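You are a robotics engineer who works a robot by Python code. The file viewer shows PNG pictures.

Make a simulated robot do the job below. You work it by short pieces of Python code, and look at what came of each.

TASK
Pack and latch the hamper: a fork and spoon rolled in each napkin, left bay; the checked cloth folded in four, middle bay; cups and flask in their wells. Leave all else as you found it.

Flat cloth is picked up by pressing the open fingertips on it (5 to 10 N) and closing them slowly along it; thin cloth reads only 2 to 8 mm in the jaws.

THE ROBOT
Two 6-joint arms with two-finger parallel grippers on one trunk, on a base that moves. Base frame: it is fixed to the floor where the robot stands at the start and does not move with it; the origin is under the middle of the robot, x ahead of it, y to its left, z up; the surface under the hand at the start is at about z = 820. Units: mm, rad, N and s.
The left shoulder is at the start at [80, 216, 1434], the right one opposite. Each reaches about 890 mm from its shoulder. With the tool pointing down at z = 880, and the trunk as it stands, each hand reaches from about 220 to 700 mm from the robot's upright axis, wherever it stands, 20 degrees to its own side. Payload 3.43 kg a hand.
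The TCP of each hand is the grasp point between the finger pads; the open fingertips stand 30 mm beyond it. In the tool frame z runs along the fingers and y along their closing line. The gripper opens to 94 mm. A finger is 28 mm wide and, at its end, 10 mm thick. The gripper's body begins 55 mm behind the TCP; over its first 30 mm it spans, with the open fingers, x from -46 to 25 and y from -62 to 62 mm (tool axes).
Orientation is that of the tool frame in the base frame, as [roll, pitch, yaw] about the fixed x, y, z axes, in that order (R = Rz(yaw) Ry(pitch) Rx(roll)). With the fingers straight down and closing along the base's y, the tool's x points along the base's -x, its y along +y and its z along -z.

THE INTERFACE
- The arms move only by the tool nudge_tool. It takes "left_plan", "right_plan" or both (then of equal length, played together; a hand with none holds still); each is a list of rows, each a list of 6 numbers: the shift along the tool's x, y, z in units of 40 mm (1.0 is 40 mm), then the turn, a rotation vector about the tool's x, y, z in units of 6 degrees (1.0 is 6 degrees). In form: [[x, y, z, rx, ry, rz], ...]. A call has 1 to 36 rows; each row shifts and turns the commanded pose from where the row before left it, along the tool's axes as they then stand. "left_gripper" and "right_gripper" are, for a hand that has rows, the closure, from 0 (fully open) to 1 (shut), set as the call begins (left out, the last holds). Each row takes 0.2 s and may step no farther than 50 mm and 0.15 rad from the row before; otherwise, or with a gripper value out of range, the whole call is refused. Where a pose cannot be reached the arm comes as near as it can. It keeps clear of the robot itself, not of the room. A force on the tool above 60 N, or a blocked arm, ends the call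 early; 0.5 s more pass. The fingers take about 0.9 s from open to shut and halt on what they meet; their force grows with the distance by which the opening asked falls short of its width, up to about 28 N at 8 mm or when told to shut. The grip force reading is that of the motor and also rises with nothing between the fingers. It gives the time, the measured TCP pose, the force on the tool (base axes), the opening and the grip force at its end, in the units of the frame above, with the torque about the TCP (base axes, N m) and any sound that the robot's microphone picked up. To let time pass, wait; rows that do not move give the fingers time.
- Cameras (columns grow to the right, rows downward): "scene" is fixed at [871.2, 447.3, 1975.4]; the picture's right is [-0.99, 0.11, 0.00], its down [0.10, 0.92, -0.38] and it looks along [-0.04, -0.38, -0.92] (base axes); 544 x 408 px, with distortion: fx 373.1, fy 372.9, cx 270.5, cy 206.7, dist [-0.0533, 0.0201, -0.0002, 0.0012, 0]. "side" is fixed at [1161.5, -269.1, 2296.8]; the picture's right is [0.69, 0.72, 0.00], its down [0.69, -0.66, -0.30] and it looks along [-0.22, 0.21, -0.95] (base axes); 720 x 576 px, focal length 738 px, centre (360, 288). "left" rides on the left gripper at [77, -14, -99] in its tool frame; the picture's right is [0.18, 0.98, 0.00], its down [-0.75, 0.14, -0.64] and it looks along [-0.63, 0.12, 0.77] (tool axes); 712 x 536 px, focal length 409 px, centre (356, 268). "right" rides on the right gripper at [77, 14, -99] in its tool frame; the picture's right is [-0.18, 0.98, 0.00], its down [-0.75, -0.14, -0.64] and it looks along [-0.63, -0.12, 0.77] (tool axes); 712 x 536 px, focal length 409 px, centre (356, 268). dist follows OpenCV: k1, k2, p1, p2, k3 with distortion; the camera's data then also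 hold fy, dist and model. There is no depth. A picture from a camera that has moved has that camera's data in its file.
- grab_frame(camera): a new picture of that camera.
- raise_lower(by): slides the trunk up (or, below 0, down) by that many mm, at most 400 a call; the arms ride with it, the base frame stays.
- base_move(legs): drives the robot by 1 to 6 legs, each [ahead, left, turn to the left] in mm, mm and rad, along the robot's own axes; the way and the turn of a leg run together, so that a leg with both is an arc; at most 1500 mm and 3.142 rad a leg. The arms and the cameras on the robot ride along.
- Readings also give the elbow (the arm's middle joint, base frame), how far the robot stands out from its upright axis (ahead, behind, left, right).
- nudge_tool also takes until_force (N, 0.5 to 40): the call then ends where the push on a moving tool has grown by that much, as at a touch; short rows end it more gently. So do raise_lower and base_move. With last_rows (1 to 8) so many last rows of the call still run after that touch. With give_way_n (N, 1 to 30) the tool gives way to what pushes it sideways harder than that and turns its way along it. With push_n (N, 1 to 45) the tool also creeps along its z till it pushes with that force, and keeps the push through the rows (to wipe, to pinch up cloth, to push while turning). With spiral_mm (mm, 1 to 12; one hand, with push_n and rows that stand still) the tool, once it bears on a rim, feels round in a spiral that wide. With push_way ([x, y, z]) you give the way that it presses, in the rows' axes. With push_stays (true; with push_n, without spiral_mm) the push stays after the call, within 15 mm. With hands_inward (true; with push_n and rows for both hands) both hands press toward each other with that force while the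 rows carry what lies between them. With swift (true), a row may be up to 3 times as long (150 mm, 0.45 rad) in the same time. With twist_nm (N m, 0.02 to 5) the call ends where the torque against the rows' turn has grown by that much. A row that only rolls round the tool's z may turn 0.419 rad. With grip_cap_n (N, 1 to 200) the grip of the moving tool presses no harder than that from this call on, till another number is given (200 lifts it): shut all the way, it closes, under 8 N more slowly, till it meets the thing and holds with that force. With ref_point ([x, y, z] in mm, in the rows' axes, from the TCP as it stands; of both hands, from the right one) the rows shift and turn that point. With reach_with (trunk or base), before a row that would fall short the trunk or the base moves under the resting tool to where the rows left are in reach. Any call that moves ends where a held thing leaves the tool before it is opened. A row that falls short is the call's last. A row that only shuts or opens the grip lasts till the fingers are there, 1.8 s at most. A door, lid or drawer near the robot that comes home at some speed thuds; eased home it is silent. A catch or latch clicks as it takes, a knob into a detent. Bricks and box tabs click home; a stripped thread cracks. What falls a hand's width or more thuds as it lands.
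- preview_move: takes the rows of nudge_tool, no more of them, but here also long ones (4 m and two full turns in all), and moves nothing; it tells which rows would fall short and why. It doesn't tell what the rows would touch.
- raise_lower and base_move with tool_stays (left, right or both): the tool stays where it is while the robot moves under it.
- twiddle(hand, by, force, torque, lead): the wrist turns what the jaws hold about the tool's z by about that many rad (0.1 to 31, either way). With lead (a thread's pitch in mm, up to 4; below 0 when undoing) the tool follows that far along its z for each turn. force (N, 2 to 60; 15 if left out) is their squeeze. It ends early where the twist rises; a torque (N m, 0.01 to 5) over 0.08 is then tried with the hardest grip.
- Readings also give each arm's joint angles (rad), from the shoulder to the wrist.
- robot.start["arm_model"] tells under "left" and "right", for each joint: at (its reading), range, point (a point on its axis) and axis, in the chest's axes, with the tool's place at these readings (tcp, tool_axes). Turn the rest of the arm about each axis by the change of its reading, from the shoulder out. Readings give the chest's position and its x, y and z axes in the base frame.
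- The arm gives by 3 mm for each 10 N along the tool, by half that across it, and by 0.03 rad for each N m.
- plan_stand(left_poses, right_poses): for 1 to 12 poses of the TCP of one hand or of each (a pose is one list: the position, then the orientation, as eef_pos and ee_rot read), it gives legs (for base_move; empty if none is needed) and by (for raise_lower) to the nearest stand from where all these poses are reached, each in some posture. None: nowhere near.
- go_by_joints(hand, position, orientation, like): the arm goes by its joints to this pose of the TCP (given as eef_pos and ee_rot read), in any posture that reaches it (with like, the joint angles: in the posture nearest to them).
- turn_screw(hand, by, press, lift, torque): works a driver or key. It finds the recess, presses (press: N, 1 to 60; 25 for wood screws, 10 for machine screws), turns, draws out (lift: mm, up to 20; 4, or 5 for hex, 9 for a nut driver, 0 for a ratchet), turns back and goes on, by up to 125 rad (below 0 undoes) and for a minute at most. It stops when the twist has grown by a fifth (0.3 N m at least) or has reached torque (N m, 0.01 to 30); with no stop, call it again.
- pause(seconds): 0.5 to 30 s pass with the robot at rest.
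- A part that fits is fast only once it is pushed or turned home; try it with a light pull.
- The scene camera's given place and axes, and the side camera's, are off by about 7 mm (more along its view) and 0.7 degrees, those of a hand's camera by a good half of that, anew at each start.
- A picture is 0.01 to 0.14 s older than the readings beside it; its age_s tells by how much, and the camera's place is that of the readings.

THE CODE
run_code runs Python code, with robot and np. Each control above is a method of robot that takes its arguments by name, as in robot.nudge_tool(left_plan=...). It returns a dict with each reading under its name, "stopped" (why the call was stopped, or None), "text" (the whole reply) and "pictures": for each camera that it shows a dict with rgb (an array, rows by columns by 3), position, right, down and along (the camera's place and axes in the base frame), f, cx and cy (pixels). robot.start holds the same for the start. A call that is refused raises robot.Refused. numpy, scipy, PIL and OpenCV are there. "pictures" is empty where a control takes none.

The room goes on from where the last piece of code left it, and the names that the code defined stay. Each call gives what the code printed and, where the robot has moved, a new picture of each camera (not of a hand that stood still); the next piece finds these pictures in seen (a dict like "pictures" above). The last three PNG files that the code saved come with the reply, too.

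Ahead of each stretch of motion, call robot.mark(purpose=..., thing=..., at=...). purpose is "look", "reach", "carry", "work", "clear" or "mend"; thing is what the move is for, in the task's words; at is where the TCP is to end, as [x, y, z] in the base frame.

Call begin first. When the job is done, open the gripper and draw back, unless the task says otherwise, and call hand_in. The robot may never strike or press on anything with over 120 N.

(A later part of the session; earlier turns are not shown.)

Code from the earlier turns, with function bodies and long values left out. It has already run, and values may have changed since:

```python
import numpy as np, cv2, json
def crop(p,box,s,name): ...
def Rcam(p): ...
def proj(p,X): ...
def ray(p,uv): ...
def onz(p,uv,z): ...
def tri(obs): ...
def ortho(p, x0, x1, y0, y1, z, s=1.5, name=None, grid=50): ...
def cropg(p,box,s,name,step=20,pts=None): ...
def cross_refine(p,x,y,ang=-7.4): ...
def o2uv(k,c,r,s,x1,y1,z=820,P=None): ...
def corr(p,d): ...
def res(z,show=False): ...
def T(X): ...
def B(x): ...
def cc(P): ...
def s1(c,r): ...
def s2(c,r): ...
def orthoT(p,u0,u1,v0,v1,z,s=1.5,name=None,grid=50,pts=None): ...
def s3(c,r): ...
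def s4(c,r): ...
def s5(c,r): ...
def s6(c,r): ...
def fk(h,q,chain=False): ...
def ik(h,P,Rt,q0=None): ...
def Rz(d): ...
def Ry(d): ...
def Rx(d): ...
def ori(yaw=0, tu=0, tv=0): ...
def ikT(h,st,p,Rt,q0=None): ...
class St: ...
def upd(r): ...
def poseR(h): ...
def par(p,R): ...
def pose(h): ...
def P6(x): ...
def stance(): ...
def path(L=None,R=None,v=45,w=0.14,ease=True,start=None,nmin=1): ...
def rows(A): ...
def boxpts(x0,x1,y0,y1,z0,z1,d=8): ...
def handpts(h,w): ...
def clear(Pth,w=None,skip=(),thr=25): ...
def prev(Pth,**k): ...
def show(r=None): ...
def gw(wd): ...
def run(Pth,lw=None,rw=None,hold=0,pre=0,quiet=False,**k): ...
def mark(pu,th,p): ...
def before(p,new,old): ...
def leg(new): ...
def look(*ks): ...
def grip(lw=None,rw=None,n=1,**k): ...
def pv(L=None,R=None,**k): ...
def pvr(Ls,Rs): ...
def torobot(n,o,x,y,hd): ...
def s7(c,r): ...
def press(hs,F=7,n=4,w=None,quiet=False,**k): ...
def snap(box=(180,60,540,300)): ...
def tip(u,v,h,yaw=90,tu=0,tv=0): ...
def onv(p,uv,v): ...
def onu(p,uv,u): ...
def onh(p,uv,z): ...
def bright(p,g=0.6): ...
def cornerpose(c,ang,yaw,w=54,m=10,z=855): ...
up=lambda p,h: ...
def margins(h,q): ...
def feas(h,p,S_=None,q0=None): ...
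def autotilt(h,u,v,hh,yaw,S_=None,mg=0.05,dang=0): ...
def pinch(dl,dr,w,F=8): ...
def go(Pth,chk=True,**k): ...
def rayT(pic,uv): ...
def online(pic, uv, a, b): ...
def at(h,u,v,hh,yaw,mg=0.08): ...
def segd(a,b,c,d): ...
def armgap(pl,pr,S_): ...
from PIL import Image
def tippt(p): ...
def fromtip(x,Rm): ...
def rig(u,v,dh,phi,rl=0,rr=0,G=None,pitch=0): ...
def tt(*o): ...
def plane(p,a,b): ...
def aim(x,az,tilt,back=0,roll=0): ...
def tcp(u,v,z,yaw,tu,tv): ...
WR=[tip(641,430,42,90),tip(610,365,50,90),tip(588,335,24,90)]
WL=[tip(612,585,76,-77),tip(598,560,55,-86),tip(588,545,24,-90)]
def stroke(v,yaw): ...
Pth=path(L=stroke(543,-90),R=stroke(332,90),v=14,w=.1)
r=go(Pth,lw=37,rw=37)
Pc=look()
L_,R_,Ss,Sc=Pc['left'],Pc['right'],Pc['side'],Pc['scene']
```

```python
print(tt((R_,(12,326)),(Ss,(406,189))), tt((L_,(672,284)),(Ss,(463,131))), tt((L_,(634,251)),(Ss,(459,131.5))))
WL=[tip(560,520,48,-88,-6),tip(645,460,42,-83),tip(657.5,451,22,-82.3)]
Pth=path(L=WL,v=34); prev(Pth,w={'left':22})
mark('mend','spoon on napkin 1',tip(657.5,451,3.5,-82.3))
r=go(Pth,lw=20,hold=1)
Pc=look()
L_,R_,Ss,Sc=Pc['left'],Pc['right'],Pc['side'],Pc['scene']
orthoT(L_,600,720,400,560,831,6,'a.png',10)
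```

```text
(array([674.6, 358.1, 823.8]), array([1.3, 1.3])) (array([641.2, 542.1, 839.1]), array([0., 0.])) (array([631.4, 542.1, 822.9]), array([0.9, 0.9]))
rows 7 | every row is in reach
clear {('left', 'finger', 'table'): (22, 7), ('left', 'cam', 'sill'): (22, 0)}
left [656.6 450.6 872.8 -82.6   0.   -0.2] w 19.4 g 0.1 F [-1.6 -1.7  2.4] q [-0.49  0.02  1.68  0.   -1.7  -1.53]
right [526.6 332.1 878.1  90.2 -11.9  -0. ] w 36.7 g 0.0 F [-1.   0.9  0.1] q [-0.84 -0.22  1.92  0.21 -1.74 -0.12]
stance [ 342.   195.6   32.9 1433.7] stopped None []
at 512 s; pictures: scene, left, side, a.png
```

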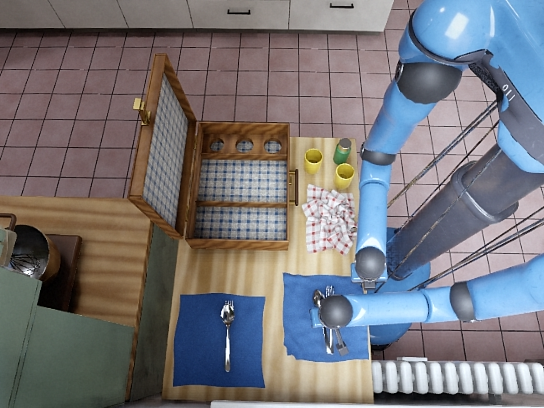

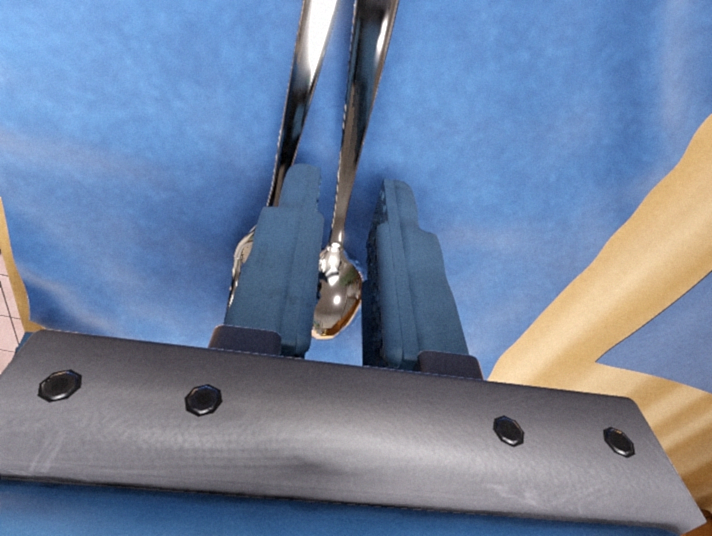

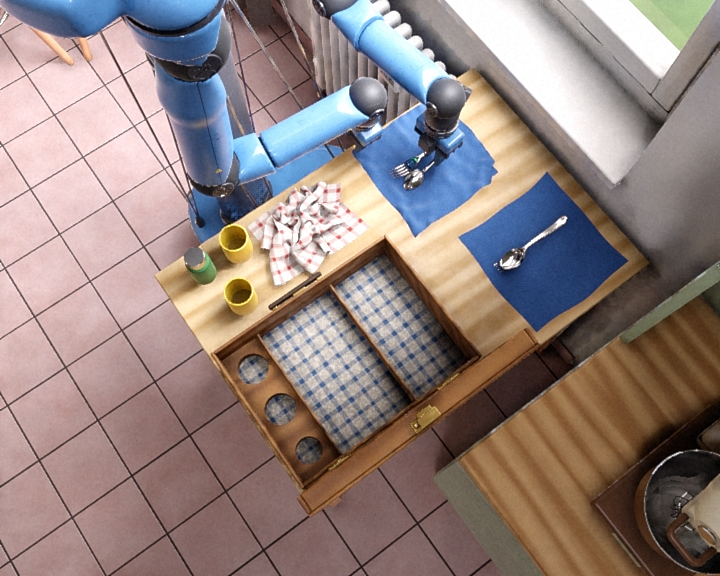

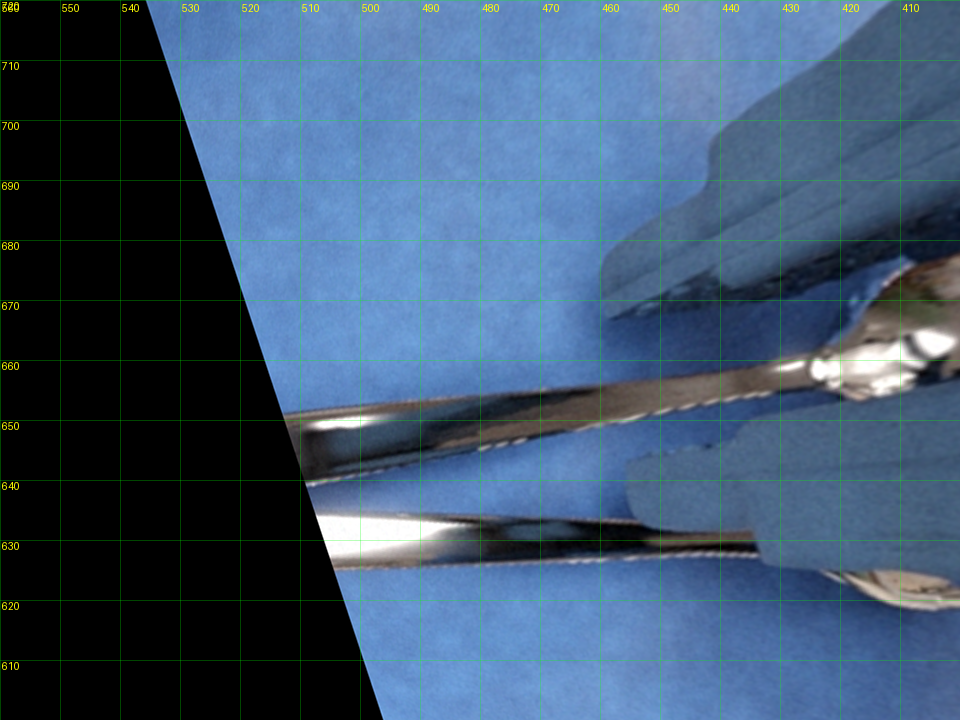

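```python
r=run(path(L=[tip(656.5,450,3.2,-81.5)],v=14),quiet=True)
r=grip(lw=0,grip_cap_n=18)
WL=[tip(660,452,30,-76),tip(668,462,48,0),tip(640,450,40,75),tip(631.5,446,21,90)]
WR=[tip(521,330,30,90,-12),tip(524,305,45,90,-10),tip(524,290,45,90,-8),tip(524,288,45,90,-8)]
Pth=path(L=WL,R=WR,v=34,w=.148); prev(Pth)
print([armgap(a,b,stance())[0] for a,b in zip(Pth['left'],Pth['right'])])
```

```text
left [656.7 450.1 854.5 -81.4  -0.    0.2] w 0.0 g 0.1 F [-0.7 -0.4  0.4] q [-0.49  0.02  1.62 -0.   -1.65 -1.5 ]
right [526.6 332.  878.2  90.2 -11.9  -0. ] w 36.7 g 0.0 F [-0.5  1.3  0.5] q [-0.84 -0.22  1.92  0.21 -1.74 -0.12]
stance [ 342.2  195.3   32.8 1433.7] stopped None []
rows 22 | every row is in reach
clear {('left', 'finger', 'table'): (4, 0), ('right', 'finger', 'table'): (23, 0), 'hands': (38, 17)}
[109, 112, 116, 120, 124, 128, 131, 135, 138, 140, 143, 145, 146, 148, 149, 150, 150, 151, 151, 152, 152, 152, 151]
at 515 s; pictures: scene, left, side
```

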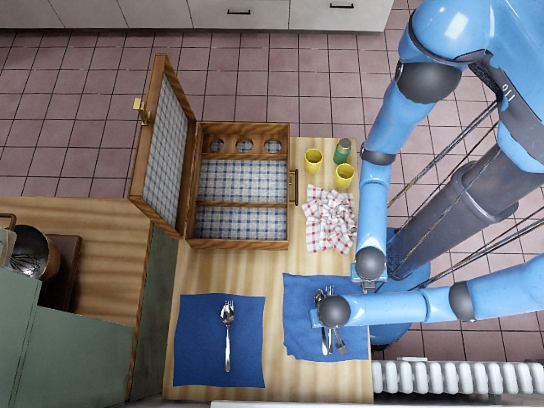

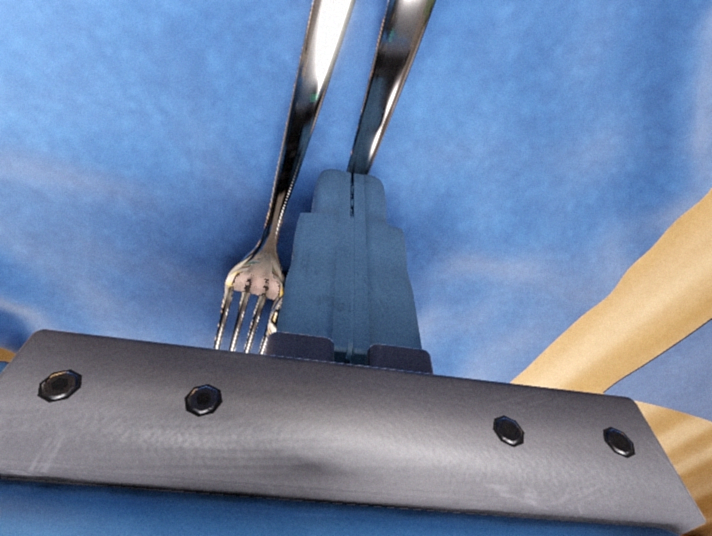

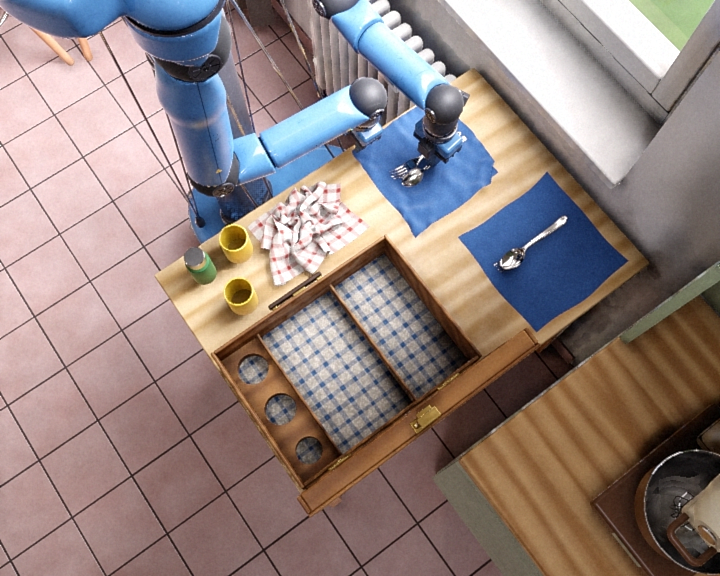

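```python
r=run(path(L=[tip(657,442,7,-83)],v=14),lw=17,hold=2,grip_cap_n=200)
Pc=look()
L_,R_,Ss,Sc=Pc['left'],Pc['right'],Pc['side'],Pc['scene']
orthoT(L_,600,720,380,540,825,6,'a.png',10)
orthoT(Ss,600,720,330,560,826,4,'b.png',10)
```

```text
left [657.5 441.7 857.7 -82.9   0.   -0.2] w 16.9 g 0.1 F [-0.3  0.6  0.4] q [-0.51  0.02  1.63  0.   -1.66 -1.51]
right [526.6 331.9 878.1  90.2 -11.9  -0. ] w 36.7 g 0.0 F [-0.5  1.3  0.6] q [-0.84 -0.22  1.92  0.21 -1.74 -0.12]
stance [ 342.2  195.1   32.8 1433.7] stopped None []
at 516 s; pictures: scene, left, side, a.png, b.png
```

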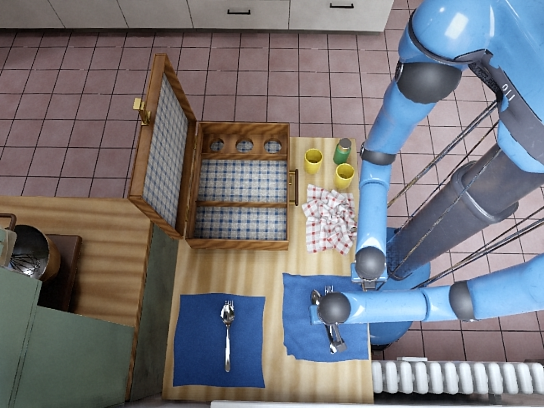

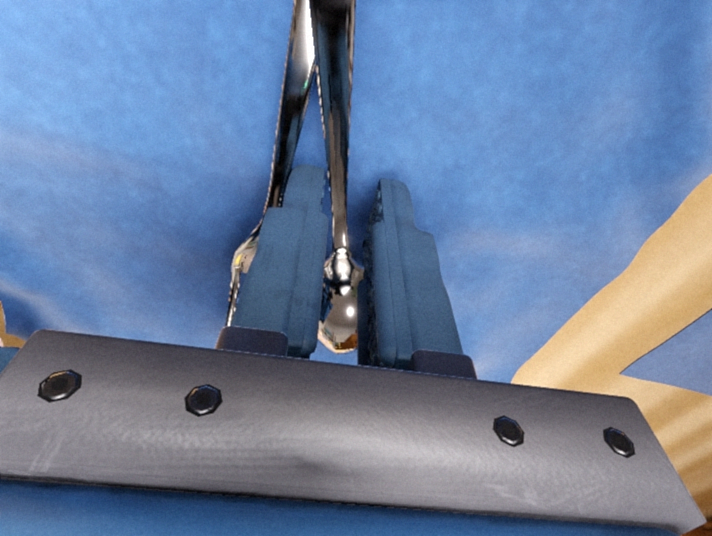

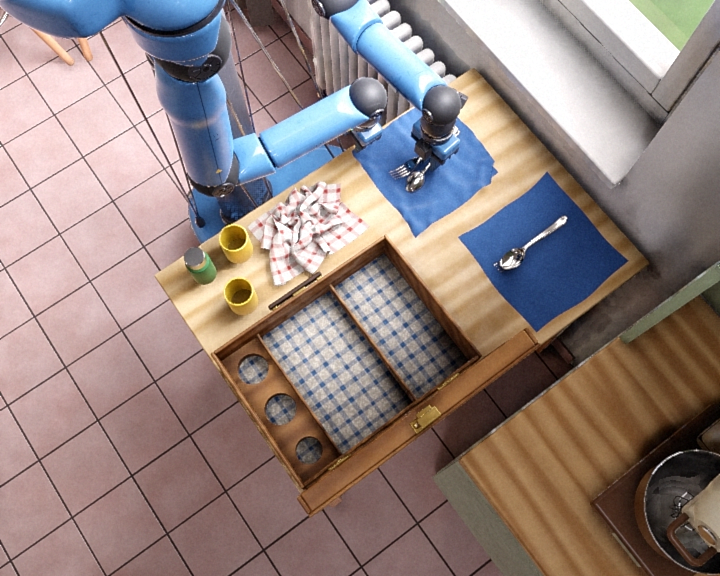

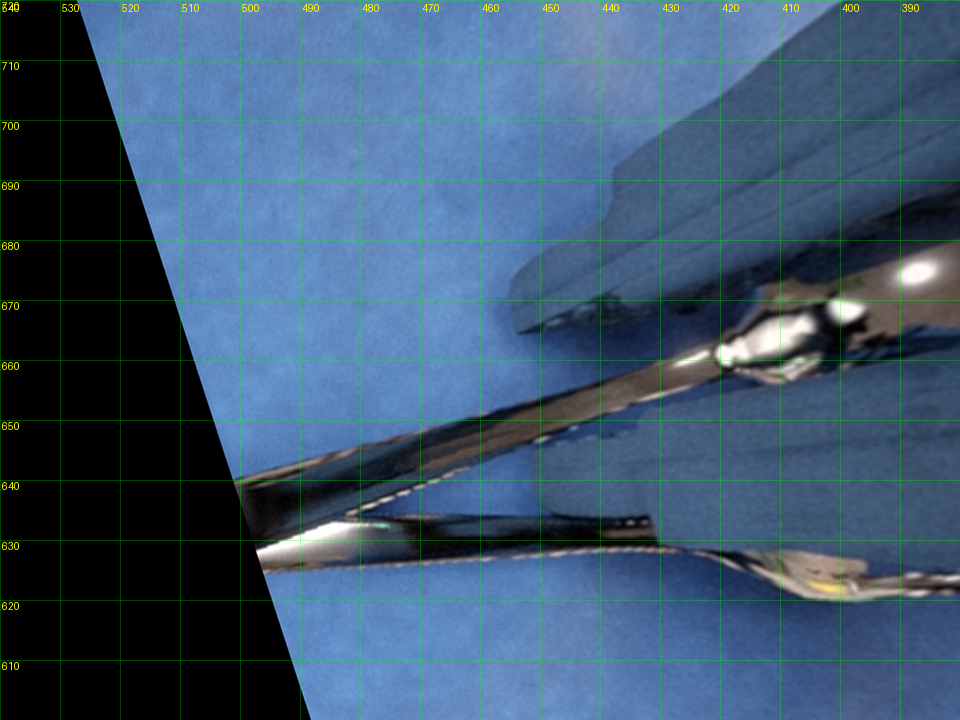

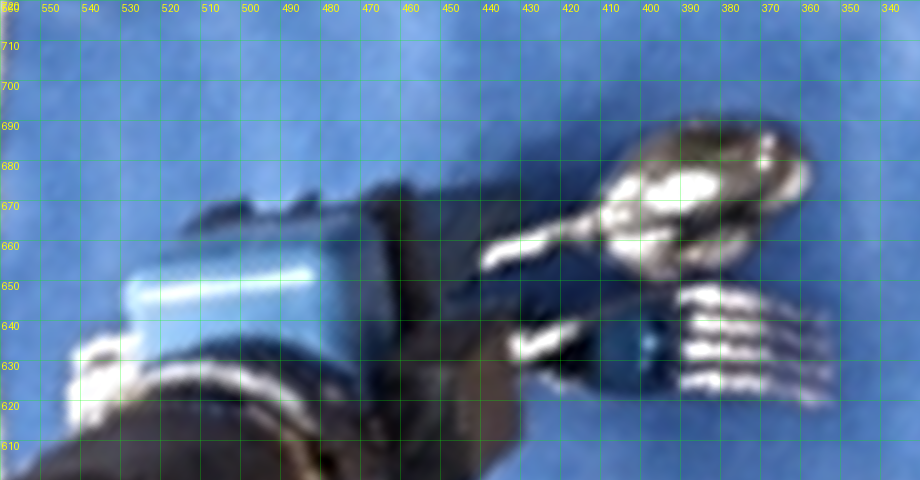

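```python
r=run(path(L=[tip(659,434,6,-74),tip(659.5,433,1.0,-72.5)],v=8),quiet=True)
r=grip(lw=0,grip_cap_n=16)
Pc=look()
orthoT(Pc['left'],600,720,380,540,825,6,'a.png',10)
```

```text
left [659.3 433.4 852.3 -72.6  -0.   -0.2] w 5.8 g 16.2 F [-0.4 -0.6  2.3] q [-0.53  0.03  1.61  0.   -1.64 -1.31]
right [526.7 332.  878.1  90.2 -11.9  -0. ] w 36.7 g 0.0 F [-0.5  1.3  0.6] q [-0.84 -0.22  1.92  0.21 -1.74 -0.12]
stance [ 342.3  195.3   32.8 1433.7] stopped None []
at 518 s; pictures: scene, left, side, a.png
```

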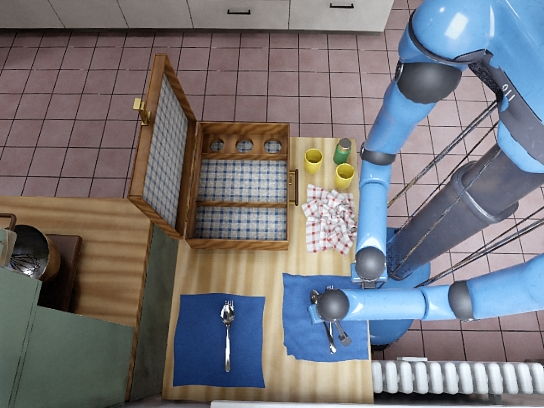

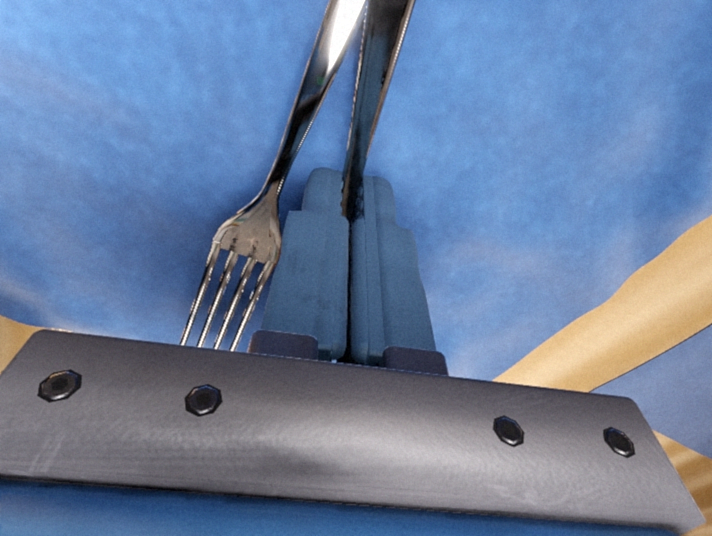

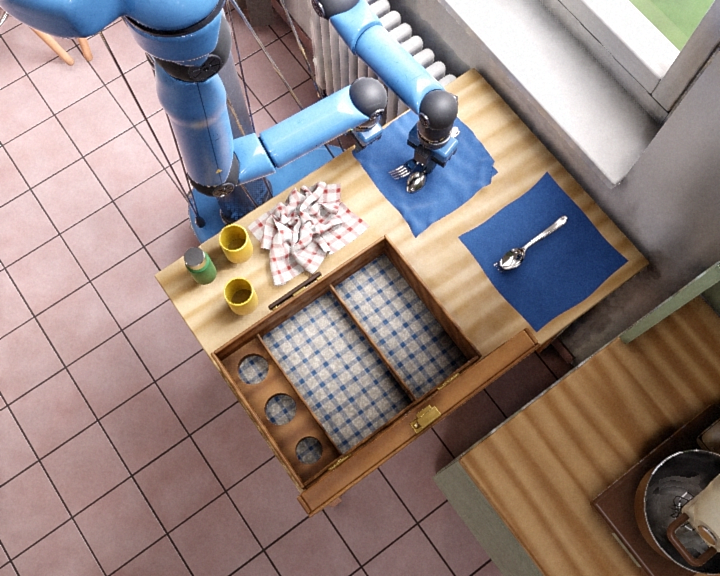

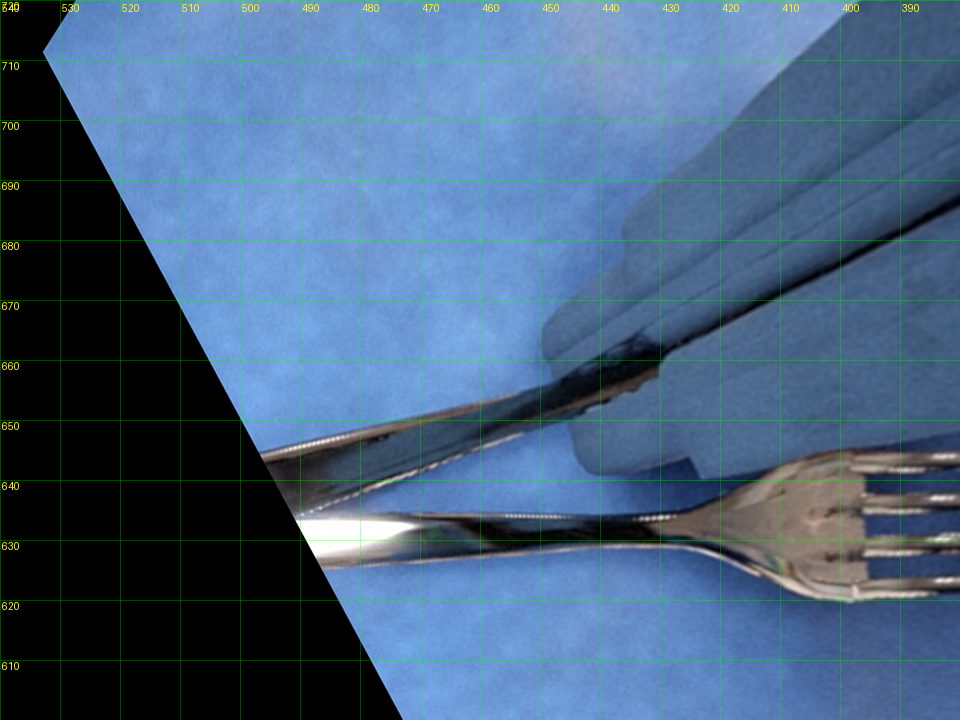

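```python
r=run(path(L=[tip(662,436,24,-70)],v=10),quiet=True)
Pc=look(); cropg(Pc['side'],(350,90,510,240),6,'a.png',20); print(r['left_width'])
WL=[tip(668,456,46,0),tip(642,462,38,72),tip(632,461,17,90)]
WR=[tip(522,312,38,90,-11),tip(524,302,42,90,-9),tip(524,300,42,90,-8)]
Pth=path(L=WL,R=WR,v=34,w=.148); prev(Pth)
```

```text
5.8
rows 21 | every row is in reach
clear {('left', 'finger', 'table'): (18, 21), ('right', 'finger', 'table'): (22, 0), 'hands': (32, 0)}
at 519 s; pictures: scene, left, side, a.png
```

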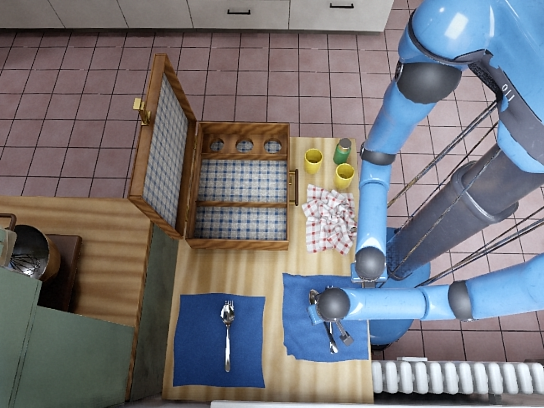

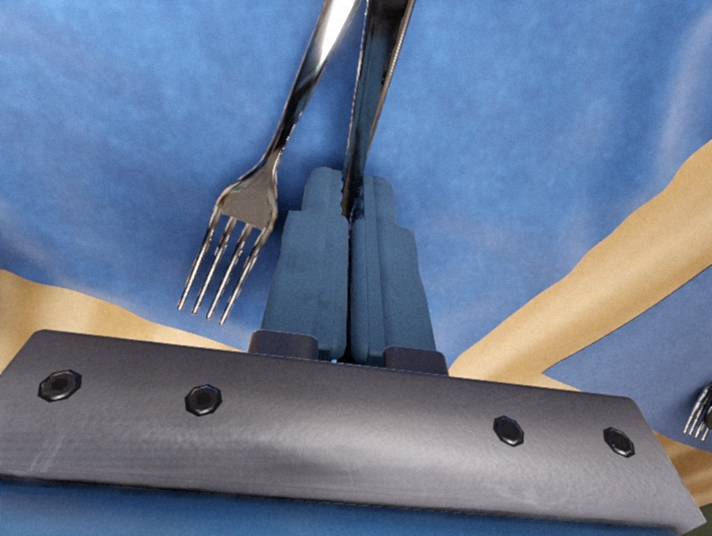

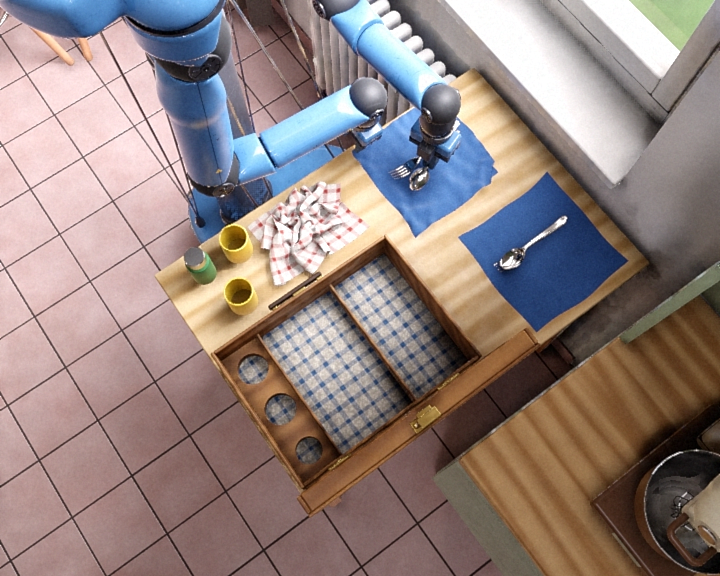

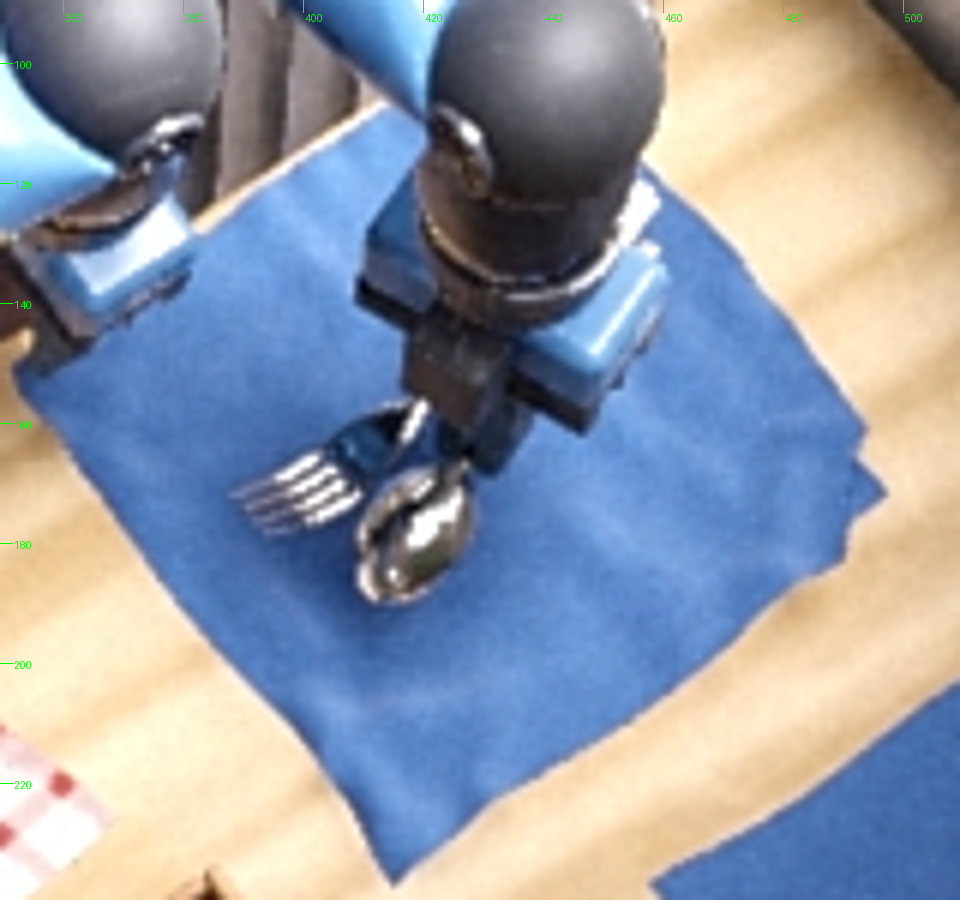

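```python
mark('mend','spoon head to tail on the fork',WL[-1])
r=go(Pth,hold=1)
Pc=look()
L_,R_,Ss,Sc=Pc['left'],Pc['right'],Pc['side'],Pc['scene']
orthoT(L_,580,690,330,470,835,7,'a.png',10)
cropg(Ss,(350,90,510,240),6,'b.png',20)
```

```text
left [631.6 461.1 867.9  90.1  -0.1  -0. ] w 5.8 g 16.5 F [-0.9 -0.6  0.6] q [-0.45 -0.04  1.74 -0.   -1.7   1.45]
right [527.8 300.3 892.8  90.3  -8.1   0.1] w 36.7 g 0.0 F [-1.   1.9  0.8] q [-0.87 -0.31  2.05  0.14 -1.76 -0.1 ]
stance [ 342.5  195.4   32.8 1433.7] stopped None []
at 524 s; pictures: scene, right, left, side, a.png, b.png
```

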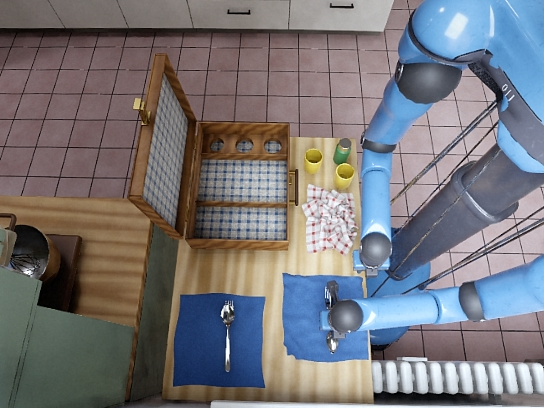

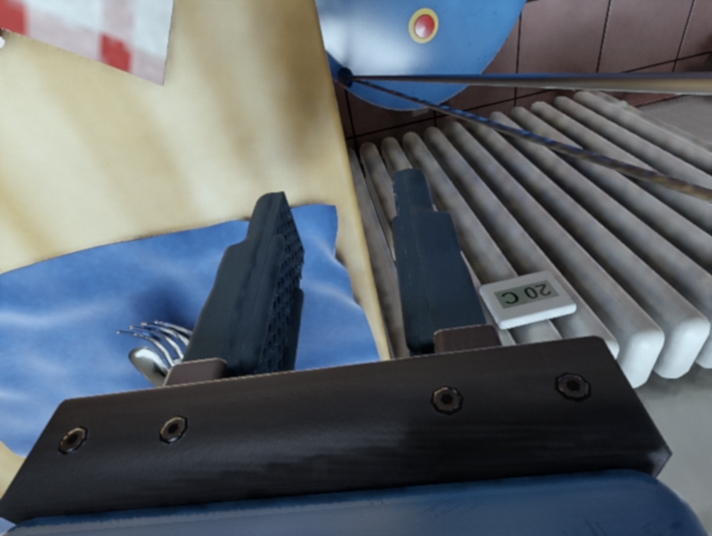

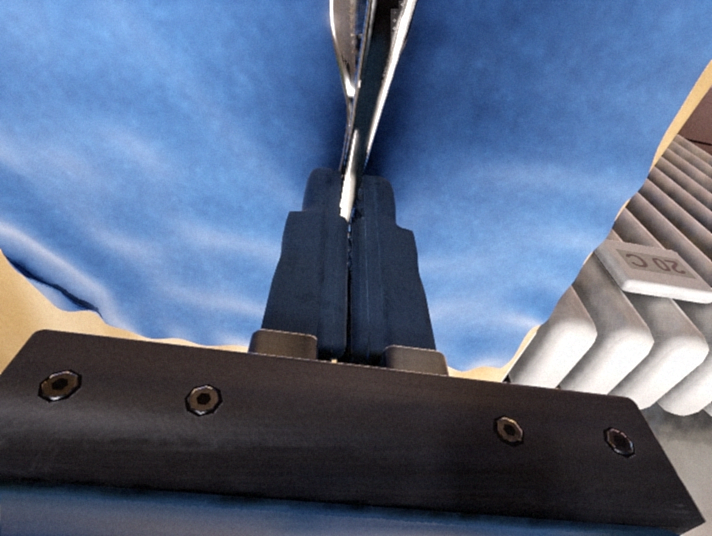

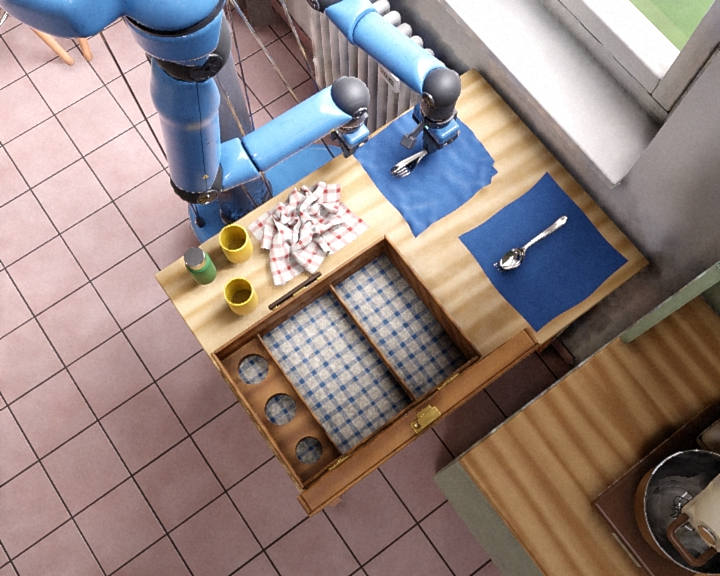

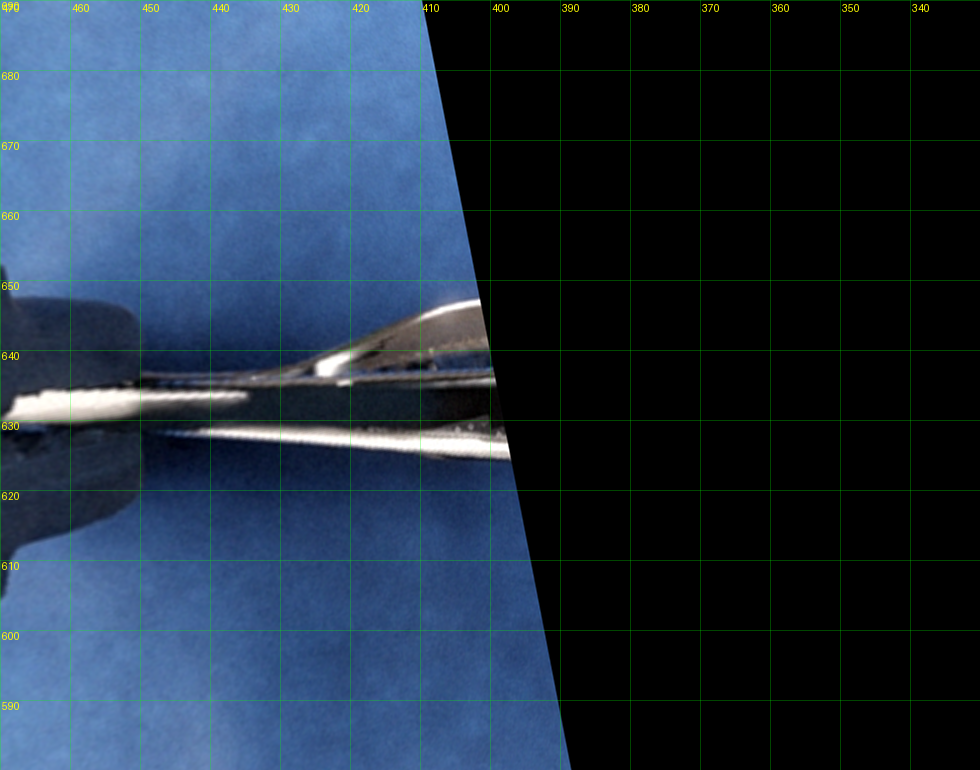

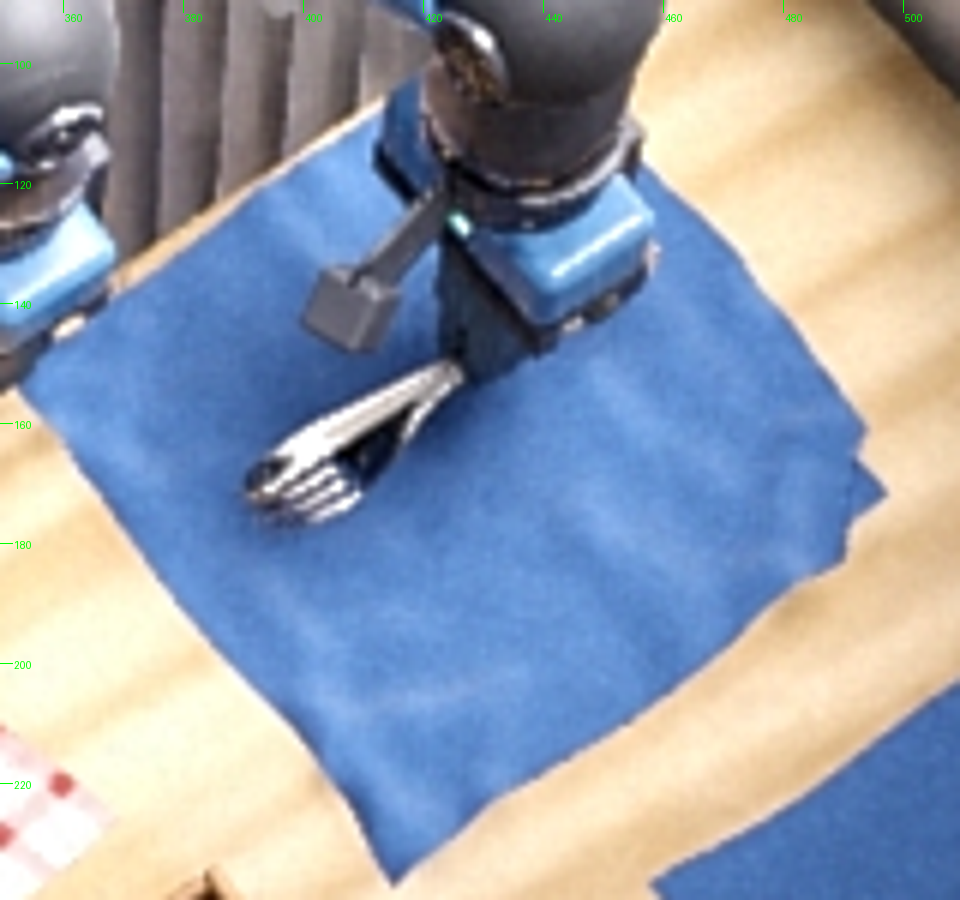

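```python
r=run(path(L=[pose('left')+P6([1.5,0,-3.5])]),hold=1,quiet=True); print(T(r['left_wrist_force']))
r=run(path(L=[pose('left')+P6([0,0,2])]),lw=16,hold=2,grip_cap_n=200,quiet=True)
WL=[tip(630,465,42,90),tip(570,515,48,90),tip(531,533,20,90,-1)]
WR=[tip(525,305,42,90,-8),tip(528,345,36,90,-4),tip(531,358,20,90,-3)]
Pth=path(L=WL,R=WR,v=34); prev(Pth,w={'left':36})
mark('reach','near edge of napkin 1',WR[-1])
r=go(Pth,lw=36,rw=36)
Pc=look()
L_,R_,Ss,Sc=Pc['left'],Pc['right'],Pc['side'],Pc['scene']
orthoT(Ss,500,800,280,600,826,3.2,'c.png',10)
orthoT(L_,490,680,450,590,822.5,5,'a.png',10)
orthoT(R_,490,680,290,420,822.5,5,'b.png',10)
```

```text
[-1.75948012 -0.42921986  0.8       ]
rows 6 | every row is in reach
clear {('left', 'finger', 'table'): (16, 0), 'hands': (22, 4), ('right', 'finger', 'table'): (19, 6)}
left [531.2 532.7 871.8  90.   -1.   -0.1] w 35.6 g 0.1 F [-0.5 -0.5  0.5] q [-0.14 -0.25  1.94 -0.01 -1.71  1.13]
right [532.8 357.7 871.3  89.8  -3.   -0.2] w 36.7 g 0.1 F [-2.1  0.7  1.2] q [-0.94 -0.15  1.86  0.05 -1.71 -0.04]
stance [ 342.3  195.3   32.8 1433.8] stopped None []
at 527 s; pictures: scene, right, left, side, c.png, a.png, b.png
```

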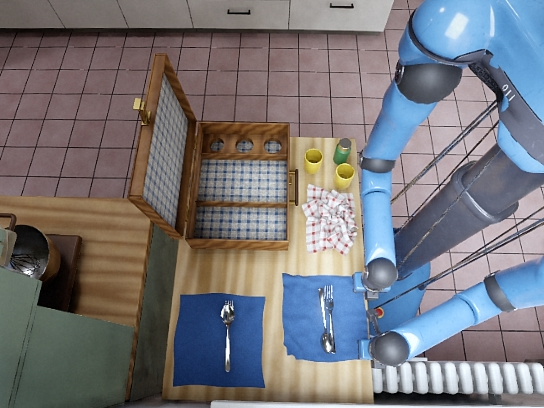

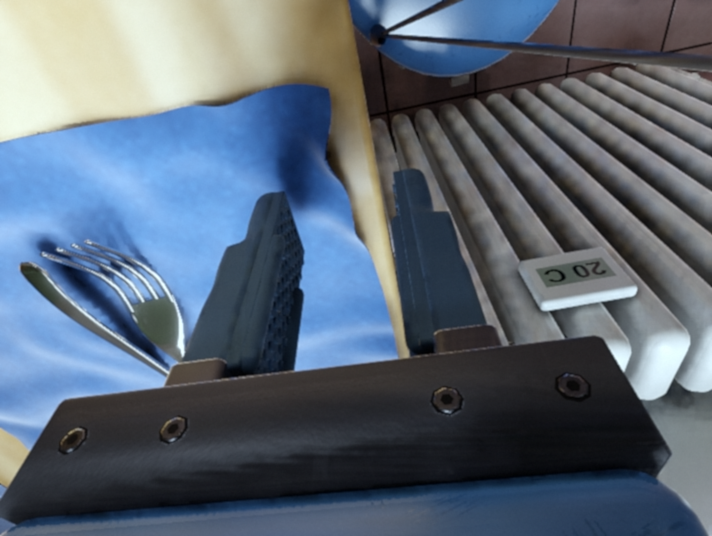

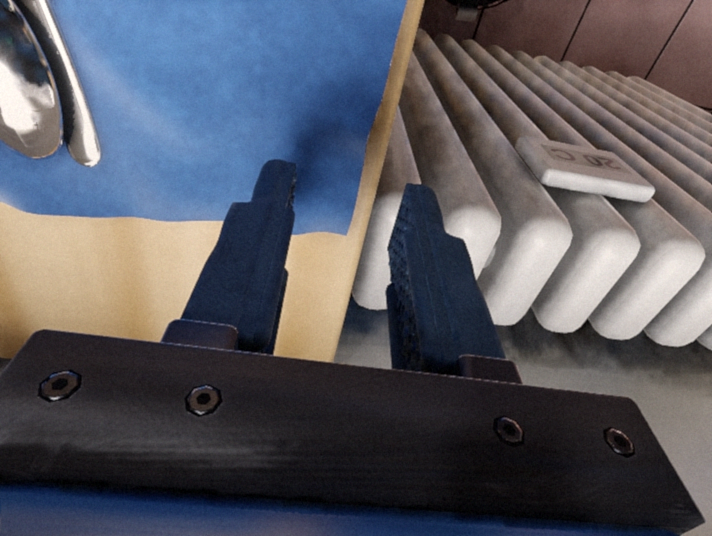

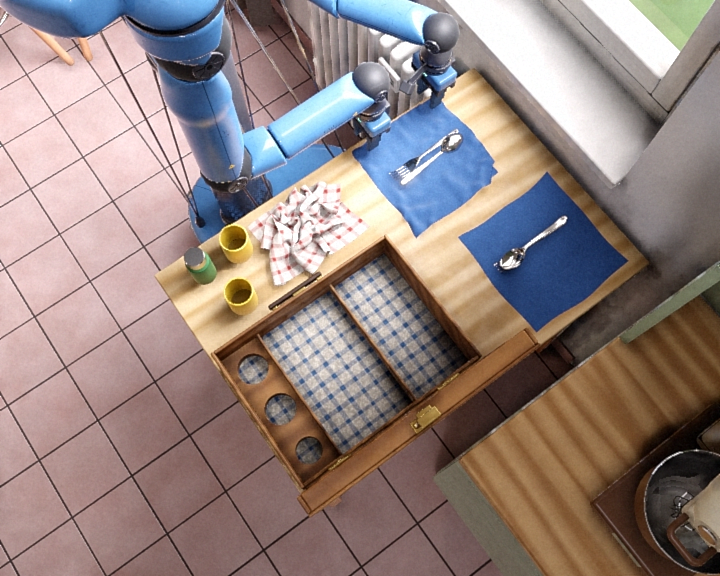

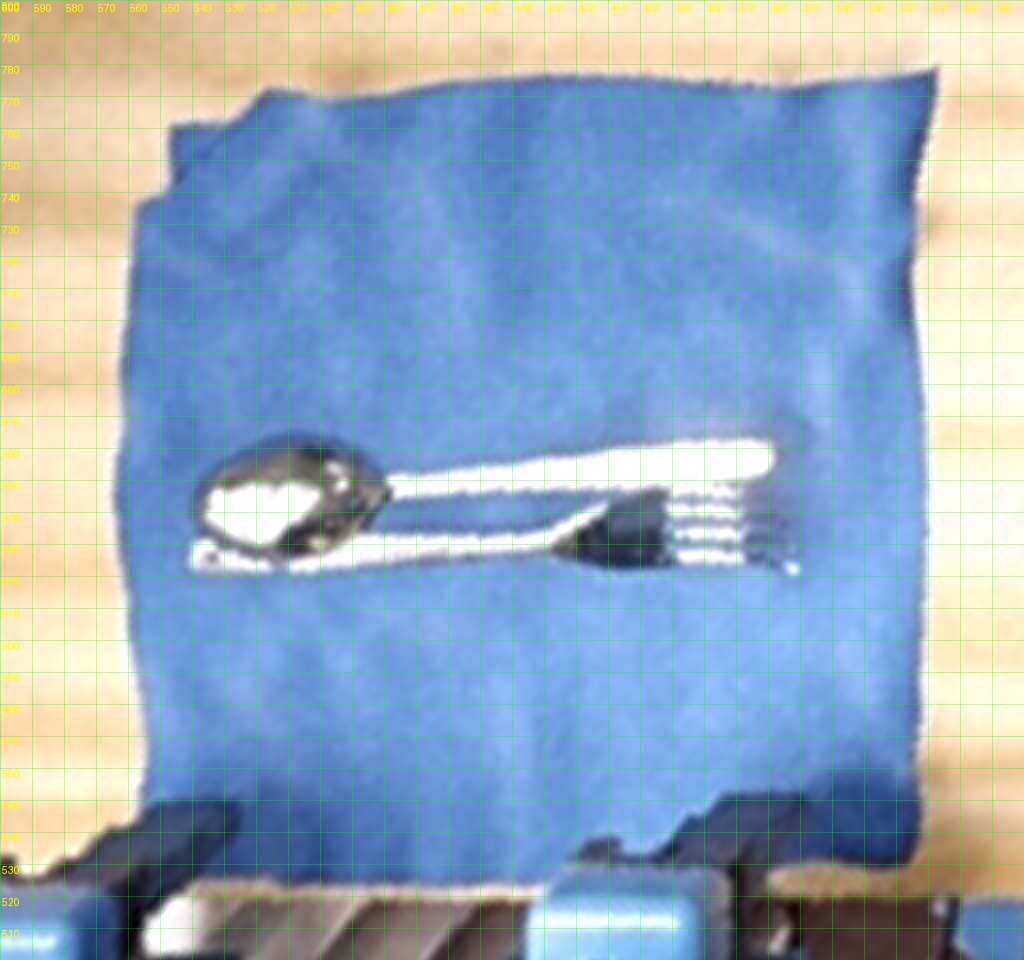

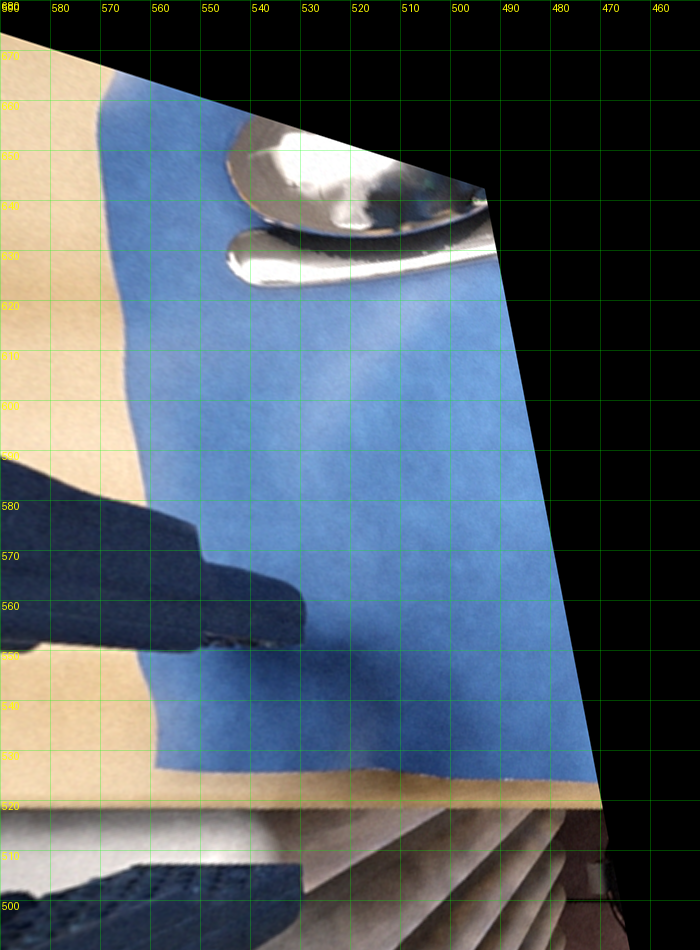

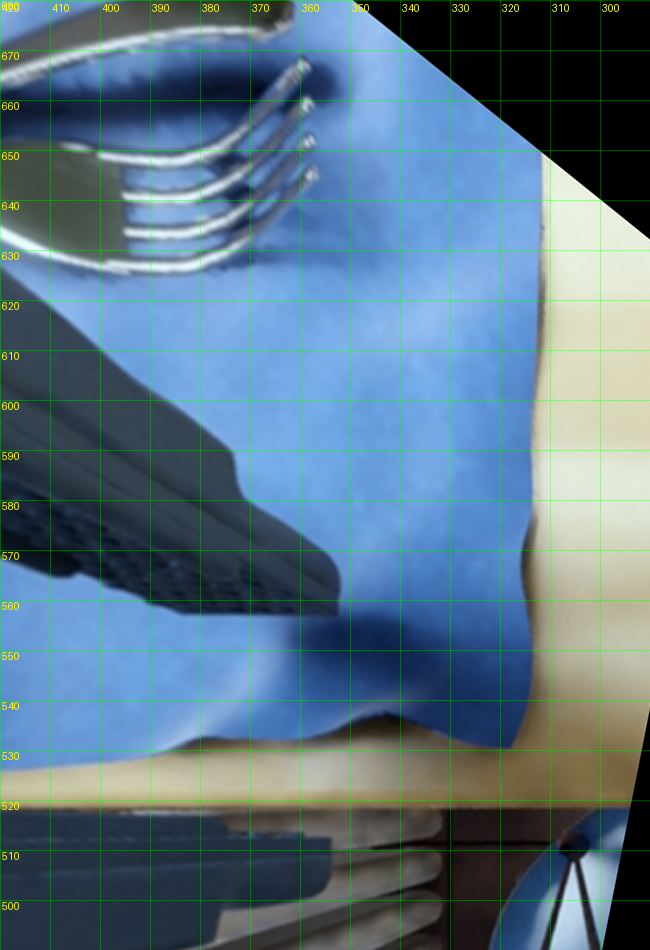

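```python
Pth=path(L=[tip(535,540,3,90,-1)],R=[tip(537.5,369,3,90,-1)],v=14); prev(Pth)
r=go(Pth,quiet=True)
press(['left','right'],7,4,quiet=True)
r=pinch([12,0,0],[12,0,0],36,8)
Pc=look()
Image.fromarray(np.hstack([bright(Pc['left'],.8)[:380,150:560],bright(Pc['right'],.8)[:380,150:560]])).resize((1230,570)).save('a.png')
```

```text
rows 3 | every row is in reach
clear {('left', 'finger', 'table'): (3, 3), ('right', 'finger', 'table'): (3, 3), 'hands': (22, 3), ('left', 'finger', 'radiator'): (14, 3)}
left [547.1 539.5 851.3  90.2  -1.2   0.2] w 1.8 g 16.0 F [-2.4 -1.9  8.1] q [-0.14 -0.19  1.83 -0.01 -1.66  1.14]
right [548.7 369.5 851.2  90.1  -0.9   0.1] w 2.2 g 13.0 F [-5.5  1.6  8.2] q [-0.91 -0.12  1.76  0.02 -1.64 -0.09]
stance [ 340.8  194.3   32.8 1433.8] stopped None []
t 534.9
at 535 s; pictures: scene, right, left, side, a.png
```

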